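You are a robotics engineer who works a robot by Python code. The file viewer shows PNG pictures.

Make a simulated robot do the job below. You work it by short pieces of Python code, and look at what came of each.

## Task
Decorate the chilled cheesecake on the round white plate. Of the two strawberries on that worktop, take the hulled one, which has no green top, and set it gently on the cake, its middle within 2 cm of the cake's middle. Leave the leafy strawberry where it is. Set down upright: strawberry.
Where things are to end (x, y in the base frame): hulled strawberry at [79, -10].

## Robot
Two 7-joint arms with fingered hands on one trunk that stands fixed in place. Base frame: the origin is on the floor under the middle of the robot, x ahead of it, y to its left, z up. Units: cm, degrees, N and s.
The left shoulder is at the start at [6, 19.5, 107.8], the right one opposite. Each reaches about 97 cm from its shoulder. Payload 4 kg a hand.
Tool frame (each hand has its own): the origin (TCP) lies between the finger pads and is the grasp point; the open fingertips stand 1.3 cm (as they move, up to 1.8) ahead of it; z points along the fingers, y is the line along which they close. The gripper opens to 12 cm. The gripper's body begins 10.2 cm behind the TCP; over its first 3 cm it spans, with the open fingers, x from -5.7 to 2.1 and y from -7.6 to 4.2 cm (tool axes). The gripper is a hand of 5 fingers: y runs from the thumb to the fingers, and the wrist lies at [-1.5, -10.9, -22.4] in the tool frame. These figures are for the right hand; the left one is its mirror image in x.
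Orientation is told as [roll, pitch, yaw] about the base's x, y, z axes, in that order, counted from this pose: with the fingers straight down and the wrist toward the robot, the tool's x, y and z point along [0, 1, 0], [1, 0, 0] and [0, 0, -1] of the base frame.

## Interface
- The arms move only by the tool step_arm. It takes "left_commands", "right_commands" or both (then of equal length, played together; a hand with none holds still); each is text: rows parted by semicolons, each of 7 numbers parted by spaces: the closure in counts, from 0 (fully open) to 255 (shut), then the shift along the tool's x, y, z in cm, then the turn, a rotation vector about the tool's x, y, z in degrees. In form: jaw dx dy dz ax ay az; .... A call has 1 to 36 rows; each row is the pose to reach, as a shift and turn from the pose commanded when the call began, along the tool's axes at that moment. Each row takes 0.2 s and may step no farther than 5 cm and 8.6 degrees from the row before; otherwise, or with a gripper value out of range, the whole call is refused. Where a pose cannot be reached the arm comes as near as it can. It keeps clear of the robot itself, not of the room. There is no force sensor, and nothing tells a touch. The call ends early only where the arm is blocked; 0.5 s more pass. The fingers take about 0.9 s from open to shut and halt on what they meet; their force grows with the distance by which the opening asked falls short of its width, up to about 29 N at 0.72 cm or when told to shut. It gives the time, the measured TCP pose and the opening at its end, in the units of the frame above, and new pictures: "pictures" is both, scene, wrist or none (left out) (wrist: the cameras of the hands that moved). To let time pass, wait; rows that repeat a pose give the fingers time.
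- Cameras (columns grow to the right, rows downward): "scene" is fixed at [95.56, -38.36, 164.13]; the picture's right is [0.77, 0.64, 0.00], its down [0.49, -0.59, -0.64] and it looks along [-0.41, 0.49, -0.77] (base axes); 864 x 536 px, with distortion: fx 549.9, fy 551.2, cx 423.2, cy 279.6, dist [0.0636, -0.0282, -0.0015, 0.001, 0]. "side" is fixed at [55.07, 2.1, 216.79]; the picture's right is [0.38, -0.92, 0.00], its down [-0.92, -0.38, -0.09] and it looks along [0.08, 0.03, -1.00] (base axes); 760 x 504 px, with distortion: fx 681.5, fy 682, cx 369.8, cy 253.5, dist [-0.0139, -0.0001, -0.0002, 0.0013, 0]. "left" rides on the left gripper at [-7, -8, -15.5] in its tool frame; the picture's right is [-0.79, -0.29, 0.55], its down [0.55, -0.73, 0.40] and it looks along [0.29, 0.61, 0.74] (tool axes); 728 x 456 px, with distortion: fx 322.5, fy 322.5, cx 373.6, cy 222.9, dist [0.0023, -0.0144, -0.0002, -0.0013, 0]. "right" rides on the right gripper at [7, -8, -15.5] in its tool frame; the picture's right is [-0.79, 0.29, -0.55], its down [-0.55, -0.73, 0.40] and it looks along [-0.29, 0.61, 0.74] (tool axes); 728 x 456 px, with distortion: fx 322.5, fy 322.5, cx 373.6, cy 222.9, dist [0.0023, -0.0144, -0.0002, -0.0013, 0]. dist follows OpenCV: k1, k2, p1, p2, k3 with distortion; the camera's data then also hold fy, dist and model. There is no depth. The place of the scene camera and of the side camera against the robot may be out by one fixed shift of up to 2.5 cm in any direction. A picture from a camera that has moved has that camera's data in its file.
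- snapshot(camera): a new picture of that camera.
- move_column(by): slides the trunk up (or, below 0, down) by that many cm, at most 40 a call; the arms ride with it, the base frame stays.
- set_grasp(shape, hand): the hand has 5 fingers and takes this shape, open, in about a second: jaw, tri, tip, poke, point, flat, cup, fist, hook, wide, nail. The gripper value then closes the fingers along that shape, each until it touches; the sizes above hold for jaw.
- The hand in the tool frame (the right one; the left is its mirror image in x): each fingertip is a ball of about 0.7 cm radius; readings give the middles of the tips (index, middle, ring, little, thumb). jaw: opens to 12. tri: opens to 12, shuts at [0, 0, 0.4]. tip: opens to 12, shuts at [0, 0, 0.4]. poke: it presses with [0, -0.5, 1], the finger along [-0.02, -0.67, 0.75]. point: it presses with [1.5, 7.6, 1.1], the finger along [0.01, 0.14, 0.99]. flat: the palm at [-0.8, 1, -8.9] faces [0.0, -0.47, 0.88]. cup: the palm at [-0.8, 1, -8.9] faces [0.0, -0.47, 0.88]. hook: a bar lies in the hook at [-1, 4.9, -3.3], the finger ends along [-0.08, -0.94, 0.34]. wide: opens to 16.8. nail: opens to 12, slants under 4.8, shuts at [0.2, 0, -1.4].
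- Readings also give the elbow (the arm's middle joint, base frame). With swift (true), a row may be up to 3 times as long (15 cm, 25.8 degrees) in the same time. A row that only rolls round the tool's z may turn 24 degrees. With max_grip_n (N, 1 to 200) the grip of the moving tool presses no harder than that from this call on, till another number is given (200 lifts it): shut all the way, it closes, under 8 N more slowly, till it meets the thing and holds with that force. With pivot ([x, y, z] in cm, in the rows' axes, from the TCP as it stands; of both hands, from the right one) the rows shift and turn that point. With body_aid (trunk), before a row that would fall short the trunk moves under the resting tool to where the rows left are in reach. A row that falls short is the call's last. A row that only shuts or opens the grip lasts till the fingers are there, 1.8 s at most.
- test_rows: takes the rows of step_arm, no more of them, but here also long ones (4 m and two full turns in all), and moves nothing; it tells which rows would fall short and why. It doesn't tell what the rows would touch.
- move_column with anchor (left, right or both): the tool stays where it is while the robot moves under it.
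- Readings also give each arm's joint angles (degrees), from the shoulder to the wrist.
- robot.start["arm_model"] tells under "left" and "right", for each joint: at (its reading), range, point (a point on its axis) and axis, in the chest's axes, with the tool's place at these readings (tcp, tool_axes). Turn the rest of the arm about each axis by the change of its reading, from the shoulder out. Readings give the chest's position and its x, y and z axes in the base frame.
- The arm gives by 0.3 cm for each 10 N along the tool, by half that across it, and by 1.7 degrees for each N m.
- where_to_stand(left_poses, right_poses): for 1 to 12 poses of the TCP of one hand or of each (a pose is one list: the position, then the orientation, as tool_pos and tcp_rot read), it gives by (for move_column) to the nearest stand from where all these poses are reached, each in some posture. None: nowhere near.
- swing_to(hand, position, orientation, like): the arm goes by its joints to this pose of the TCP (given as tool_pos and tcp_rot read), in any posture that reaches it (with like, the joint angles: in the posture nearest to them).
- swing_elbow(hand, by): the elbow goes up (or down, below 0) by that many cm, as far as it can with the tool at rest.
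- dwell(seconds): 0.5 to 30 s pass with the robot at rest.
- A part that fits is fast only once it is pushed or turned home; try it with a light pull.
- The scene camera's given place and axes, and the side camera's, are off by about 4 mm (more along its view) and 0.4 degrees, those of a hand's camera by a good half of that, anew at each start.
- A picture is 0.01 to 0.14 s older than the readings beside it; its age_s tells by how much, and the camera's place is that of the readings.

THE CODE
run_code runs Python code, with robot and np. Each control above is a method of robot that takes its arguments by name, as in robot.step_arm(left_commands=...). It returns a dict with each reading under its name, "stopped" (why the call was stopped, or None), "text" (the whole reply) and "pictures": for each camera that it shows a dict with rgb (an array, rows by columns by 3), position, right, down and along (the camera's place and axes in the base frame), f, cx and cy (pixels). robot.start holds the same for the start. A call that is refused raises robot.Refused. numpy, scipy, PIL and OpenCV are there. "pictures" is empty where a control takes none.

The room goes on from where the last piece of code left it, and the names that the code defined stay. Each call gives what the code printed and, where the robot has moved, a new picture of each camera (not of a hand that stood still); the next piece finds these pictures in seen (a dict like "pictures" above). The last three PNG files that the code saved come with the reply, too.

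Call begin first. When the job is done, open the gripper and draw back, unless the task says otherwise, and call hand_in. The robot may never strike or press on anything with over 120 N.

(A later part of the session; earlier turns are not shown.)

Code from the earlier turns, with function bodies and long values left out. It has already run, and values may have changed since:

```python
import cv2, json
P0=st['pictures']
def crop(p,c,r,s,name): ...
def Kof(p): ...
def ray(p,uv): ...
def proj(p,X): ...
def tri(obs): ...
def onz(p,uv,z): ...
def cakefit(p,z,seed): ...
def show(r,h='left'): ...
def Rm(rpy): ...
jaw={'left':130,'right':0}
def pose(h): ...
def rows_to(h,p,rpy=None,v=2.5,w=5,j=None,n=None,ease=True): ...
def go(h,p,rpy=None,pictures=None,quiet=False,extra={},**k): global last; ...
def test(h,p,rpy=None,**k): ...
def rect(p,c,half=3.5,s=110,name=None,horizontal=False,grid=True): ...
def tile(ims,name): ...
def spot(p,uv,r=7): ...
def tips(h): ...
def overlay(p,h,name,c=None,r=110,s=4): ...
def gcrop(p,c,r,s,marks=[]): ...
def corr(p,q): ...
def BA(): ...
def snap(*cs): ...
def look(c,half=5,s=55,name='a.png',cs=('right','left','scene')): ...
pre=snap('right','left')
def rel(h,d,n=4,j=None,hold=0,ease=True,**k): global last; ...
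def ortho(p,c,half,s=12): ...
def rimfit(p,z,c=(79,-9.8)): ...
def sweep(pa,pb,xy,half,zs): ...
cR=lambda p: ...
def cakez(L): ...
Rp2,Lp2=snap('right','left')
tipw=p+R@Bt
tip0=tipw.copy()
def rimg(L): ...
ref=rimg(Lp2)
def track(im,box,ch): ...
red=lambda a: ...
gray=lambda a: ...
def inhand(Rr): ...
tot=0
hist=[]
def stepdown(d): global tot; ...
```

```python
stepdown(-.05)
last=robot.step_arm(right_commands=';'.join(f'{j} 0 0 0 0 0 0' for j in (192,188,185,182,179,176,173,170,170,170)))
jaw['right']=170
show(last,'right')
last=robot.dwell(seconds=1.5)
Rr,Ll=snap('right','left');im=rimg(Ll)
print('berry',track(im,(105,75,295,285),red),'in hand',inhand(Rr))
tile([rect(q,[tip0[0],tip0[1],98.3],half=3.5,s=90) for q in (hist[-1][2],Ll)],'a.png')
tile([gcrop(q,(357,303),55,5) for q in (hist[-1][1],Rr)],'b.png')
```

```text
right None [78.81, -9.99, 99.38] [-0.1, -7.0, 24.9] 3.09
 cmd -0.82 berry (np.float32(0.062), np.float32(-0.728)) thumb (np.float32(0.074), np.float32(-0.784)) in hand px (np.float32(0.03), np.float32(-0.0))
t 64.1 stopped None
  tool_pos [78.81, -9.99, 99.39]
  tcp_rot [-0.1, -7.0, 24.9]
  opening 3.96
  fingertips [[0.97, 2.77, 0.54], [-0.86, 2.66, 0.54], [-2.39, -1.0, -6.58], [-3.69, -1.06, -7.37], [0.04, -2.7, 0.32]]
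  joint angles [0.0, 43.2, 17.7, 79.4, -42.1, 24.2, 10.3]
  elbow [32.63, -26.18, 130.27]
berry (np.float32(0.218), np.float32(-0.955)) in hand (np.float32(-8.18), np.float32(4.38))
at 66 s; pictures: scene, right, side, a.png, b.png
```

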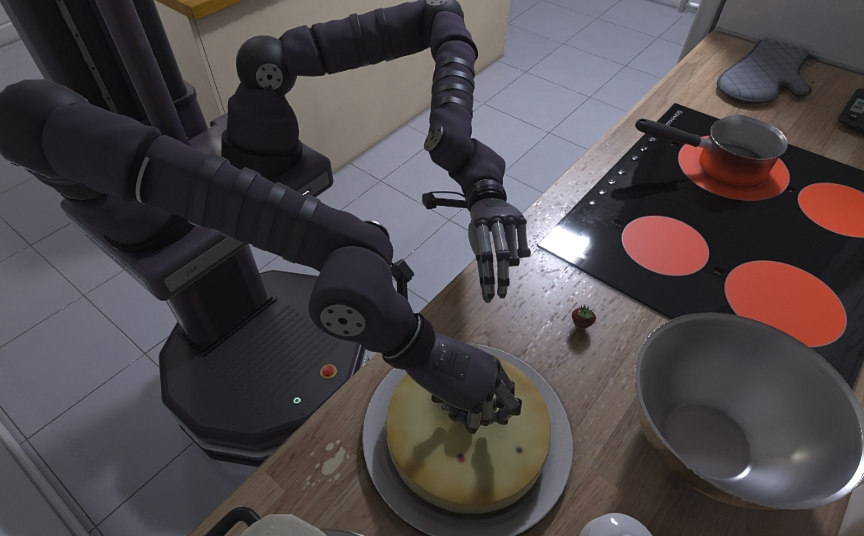

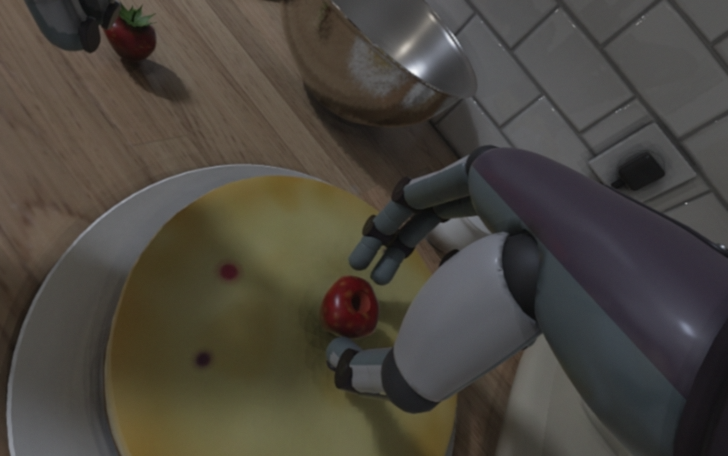

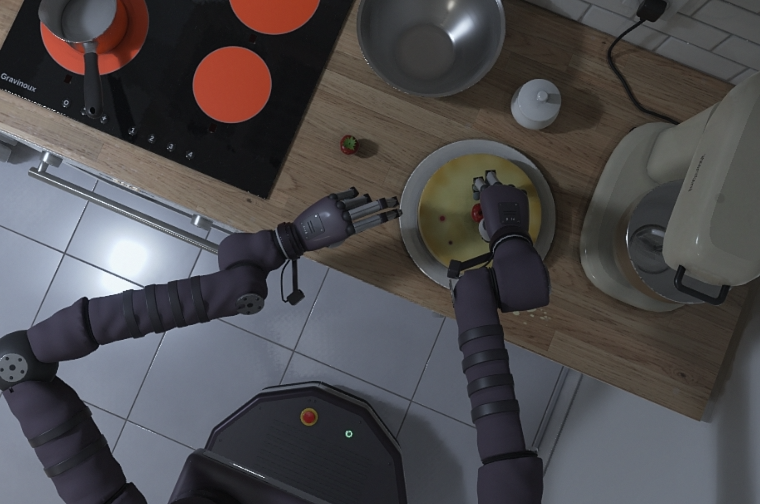

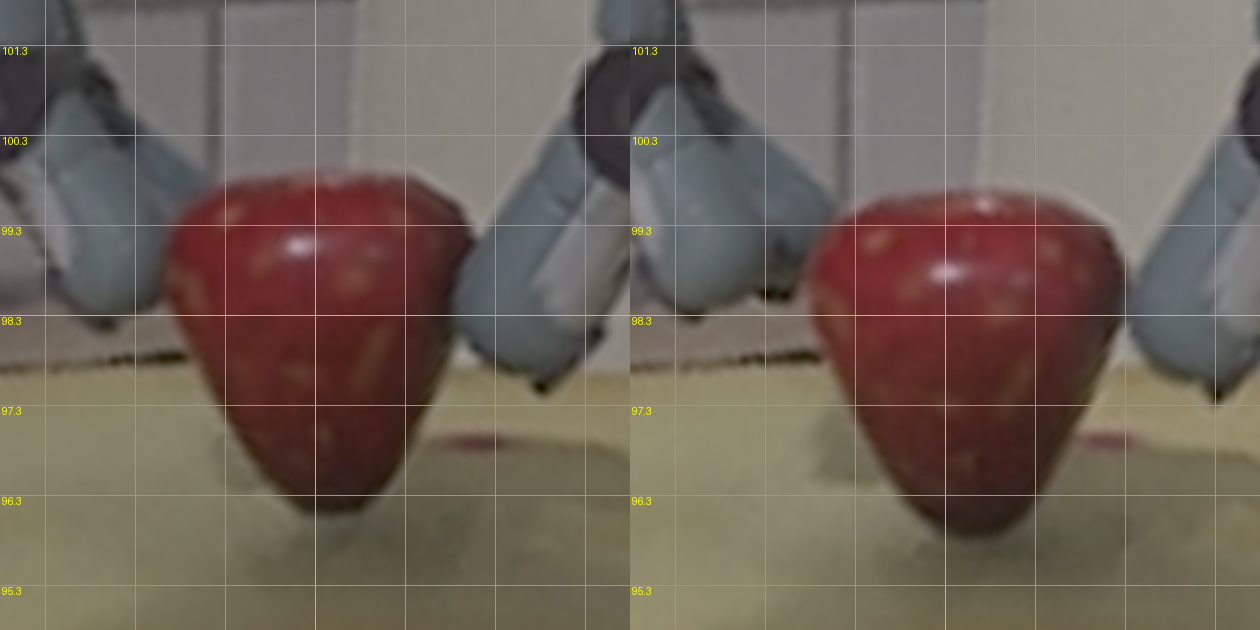

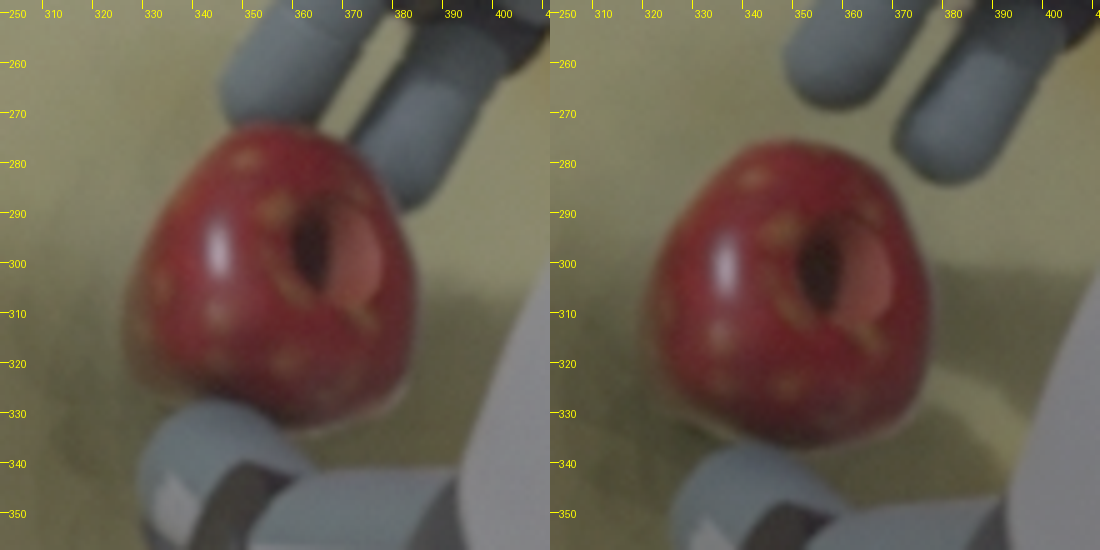

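```python
last=robot.step_arm(right_commands=';'.join(f'{j} 0 0 0 0 0 0' for j in (166,162,158,153,147,140,130,120,110,110)))
jaw['right']=110
last=robot.dwell(seconds=2)
Rr2,Ll2=snap('right','left');im=rimg(Ll2)
print('berry',track(im,(105,75,295,285),red),'in hand',inhand(Rr2))
tile([rect(q,[tip0[0],tip0[1],98.3],half=3.5,s=90) for q in (Ll,Ll2)],'a.png')
tile([gcrop(q,(357,303),55,5) for q in (pre[0],Rr,Rr2)],'b.png')
```

```text
berry (np.float32(0.229), np.float32(-0.954)) in hand (np.float32(-8.31), np.float32(4.61))
at 70 s; pictures: scene, right, side, a.png, b.png
```

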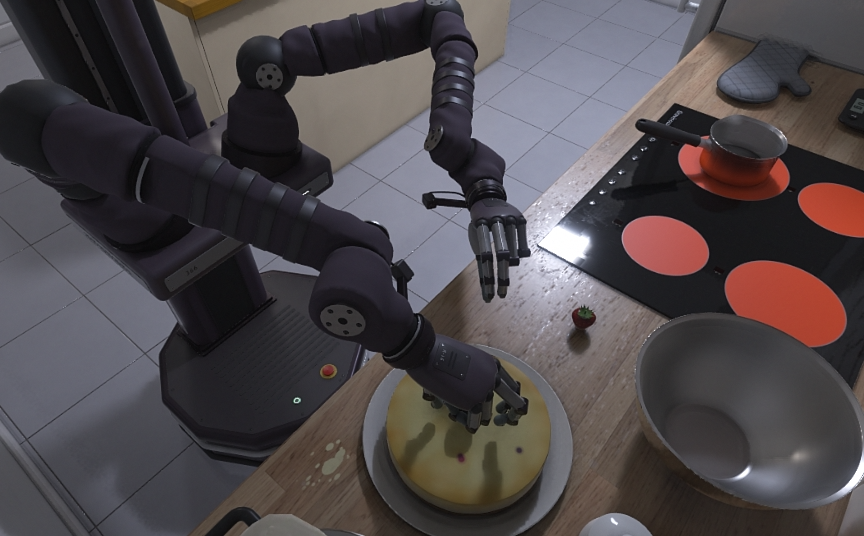

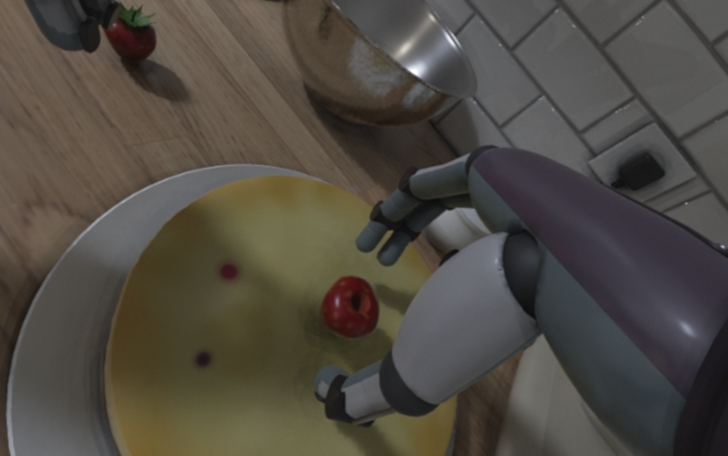

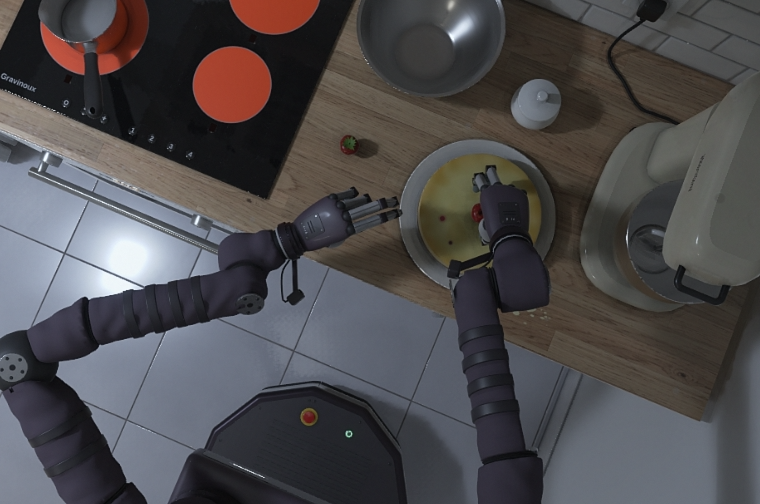

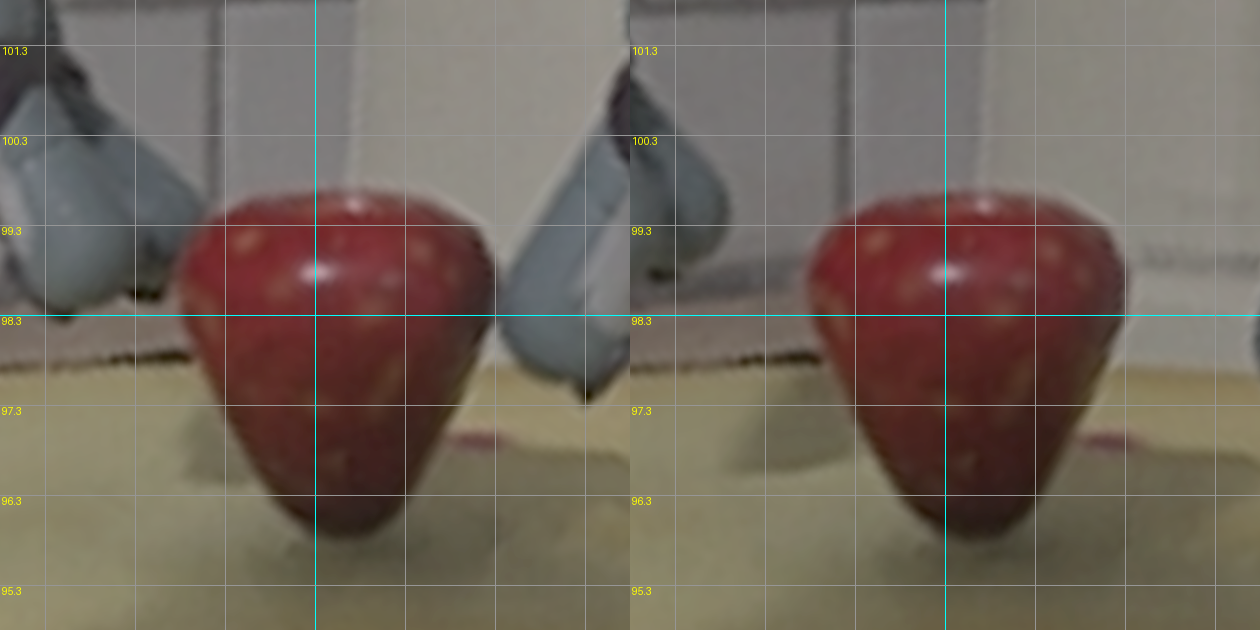

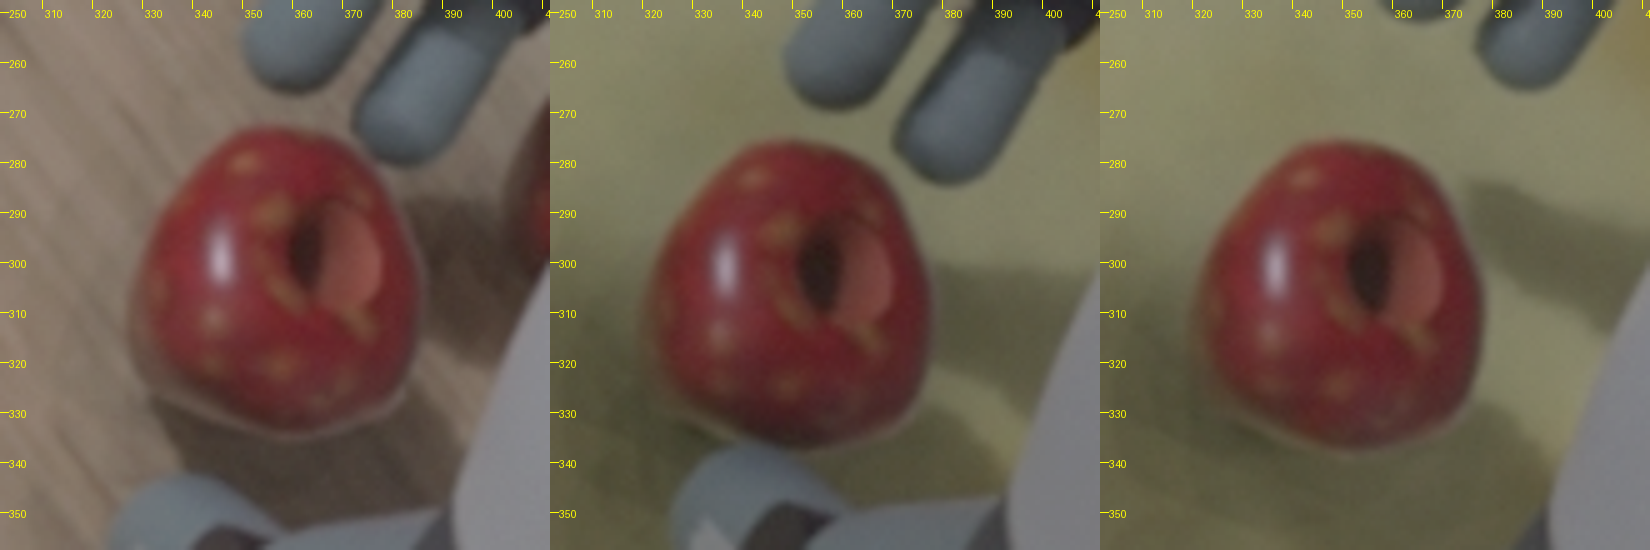

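```python
rel('right',[0,0,9],n=14)
jaw['right']=0
go('right',[56,-20,113],[0,-3,10],v=2.5)
Lf=snap('left')[0]
jaw['left']=130
go('left',[55,24,113],[0,-30,-15],v=2.5)
last=robot.step_arm(left_commands='0 0 0 0 0 0 0');jaw['left']=0
last=robot.dwell(seconds=3)
Sf,Df,Rf,Lf2=snap('scene','side','right','left')
im=rimg(Lf);print('berry in watcher view',track(im,(105,75,295,285),red))
def redc(p,uv,r=16):
    u,v=np.round(uv).astype(int);a=p['rgb'][v-r:v+r+1,u-r:u+r+1].astype(float)
    m=(a[...,0]>1.6*a[...,1]).astype(np.uint8);n,l,stt,cen=cv2.connectedComponentsWithStats(m);k=1+np.argmax(stt[1:,4]);return cen[k]+[u-r,v-r]
c0=[78.8,-9.7,98.6]
X,e=tri([(p,redc(p,proj(p,c0),r)) for p,r in ((Sf,20),(Df,14),(Rf,20))]);print('berry',X,e)
ck=rimfit(Df,96.2)[0];bs=onz(Df,redc(Df,proj(Df,c0),14),98.9);print('cake',ck,'berry from above',bs,'dist',np.linalg.norm(bs[:2]-ck[:2]))
tile([gcrop(Sf,(470,420),100,3),gcrop(Df,(479,214),100,3)],'a.png')
tile([gcrop(q,(349,145),25,6) for q in (P0['side'],Df)]+[gcrop(q,(583,317),25,6) for q in (P0['scene'],Sf)],'b.png')
```

```text
right None [78.68, -10.0, 108.35] [-0.1, -7.0, 25.4] 6.8
right None [56.03, -19.86, 112.77] [-0.2, -3.1, 10.1] 11.22 [-0.5, -1.1, 15.3, 117.4, -37.0, 32.2, 24.7] elbow [8.91, -30.39, 141.29] chest [0.24, 0.11, 107.79]
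left None [55.12, 24.01, 113.1] [0.4, -30.3, -15.3] 5.72 [-1.1, -13.0, 2.3, 134.9, -23.5, -6.1, 0.6] elbow [1.71, 31.08, 141.33] chest [-0.02, -0.03, 107.77]
berry in watcher view (np.float32(0.226), np.float32(-0.952))
berry [78.44 -9.52 98.96] [0.07, 0.02, 0.09]
cake [78.81 -9.83 11.08] berry from above [78.45377132 -9.54439247 98.9       ] dist 0.4565857404232644
at 89 s; pictures: scene, right, left, side, a.png, b.png
```

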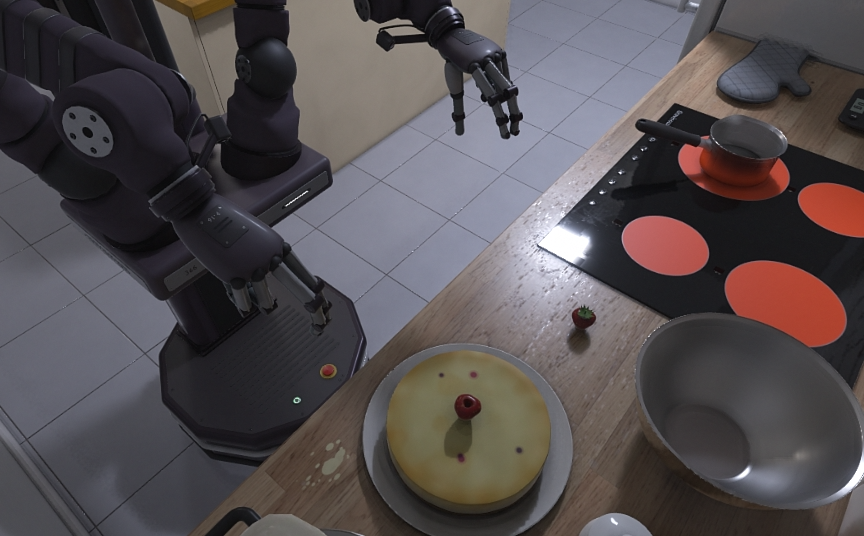

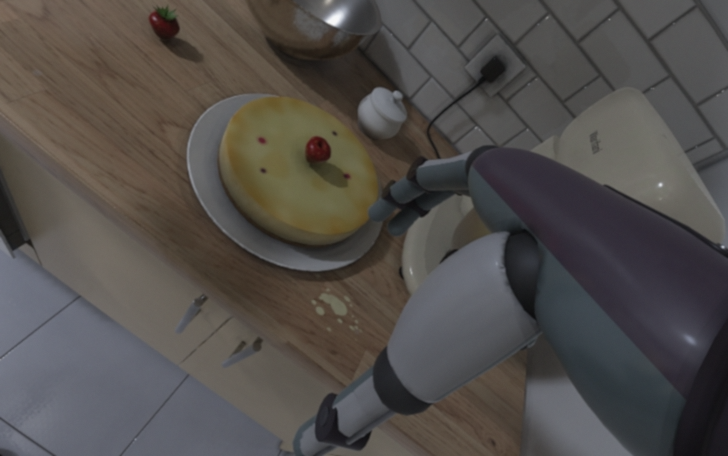

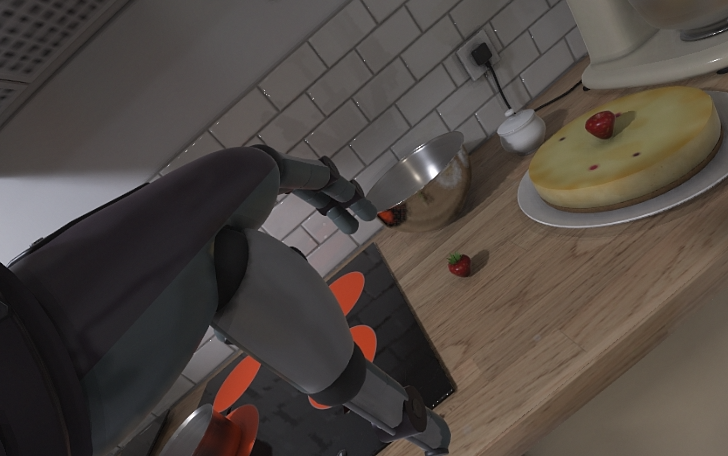

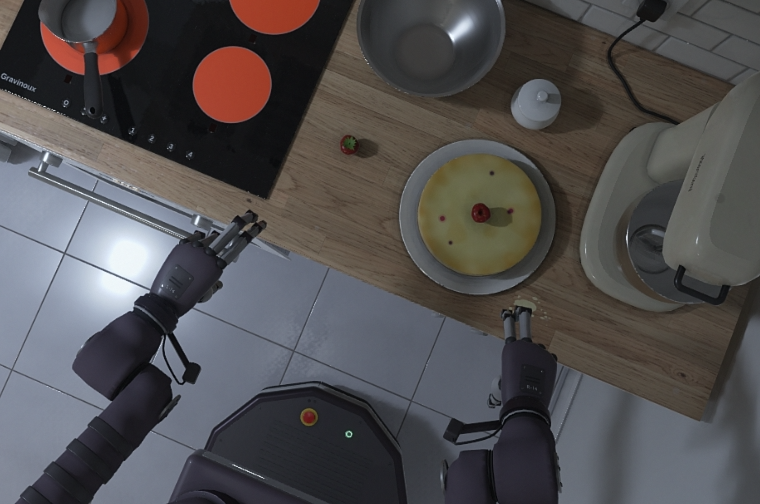

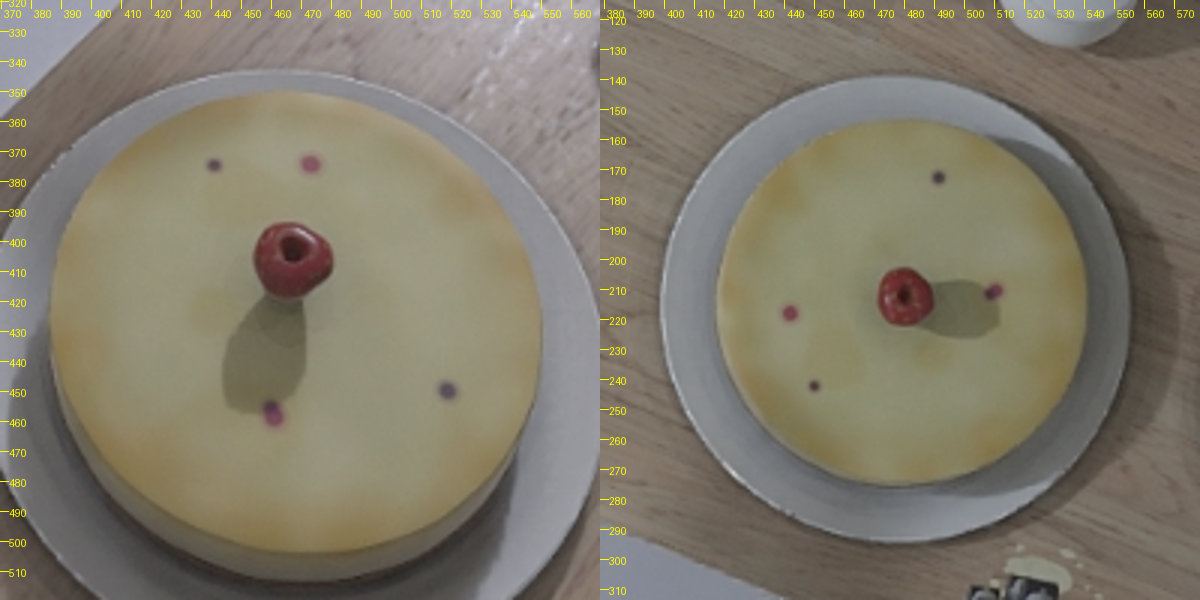

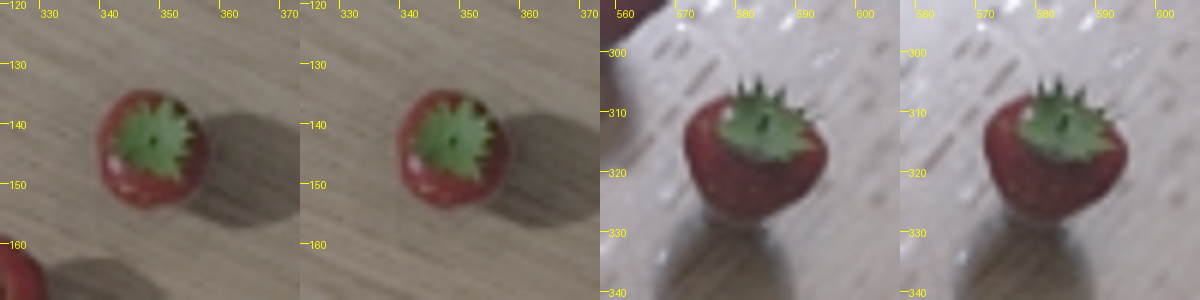

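Request:
hand_in()

```text
Handed in.
```

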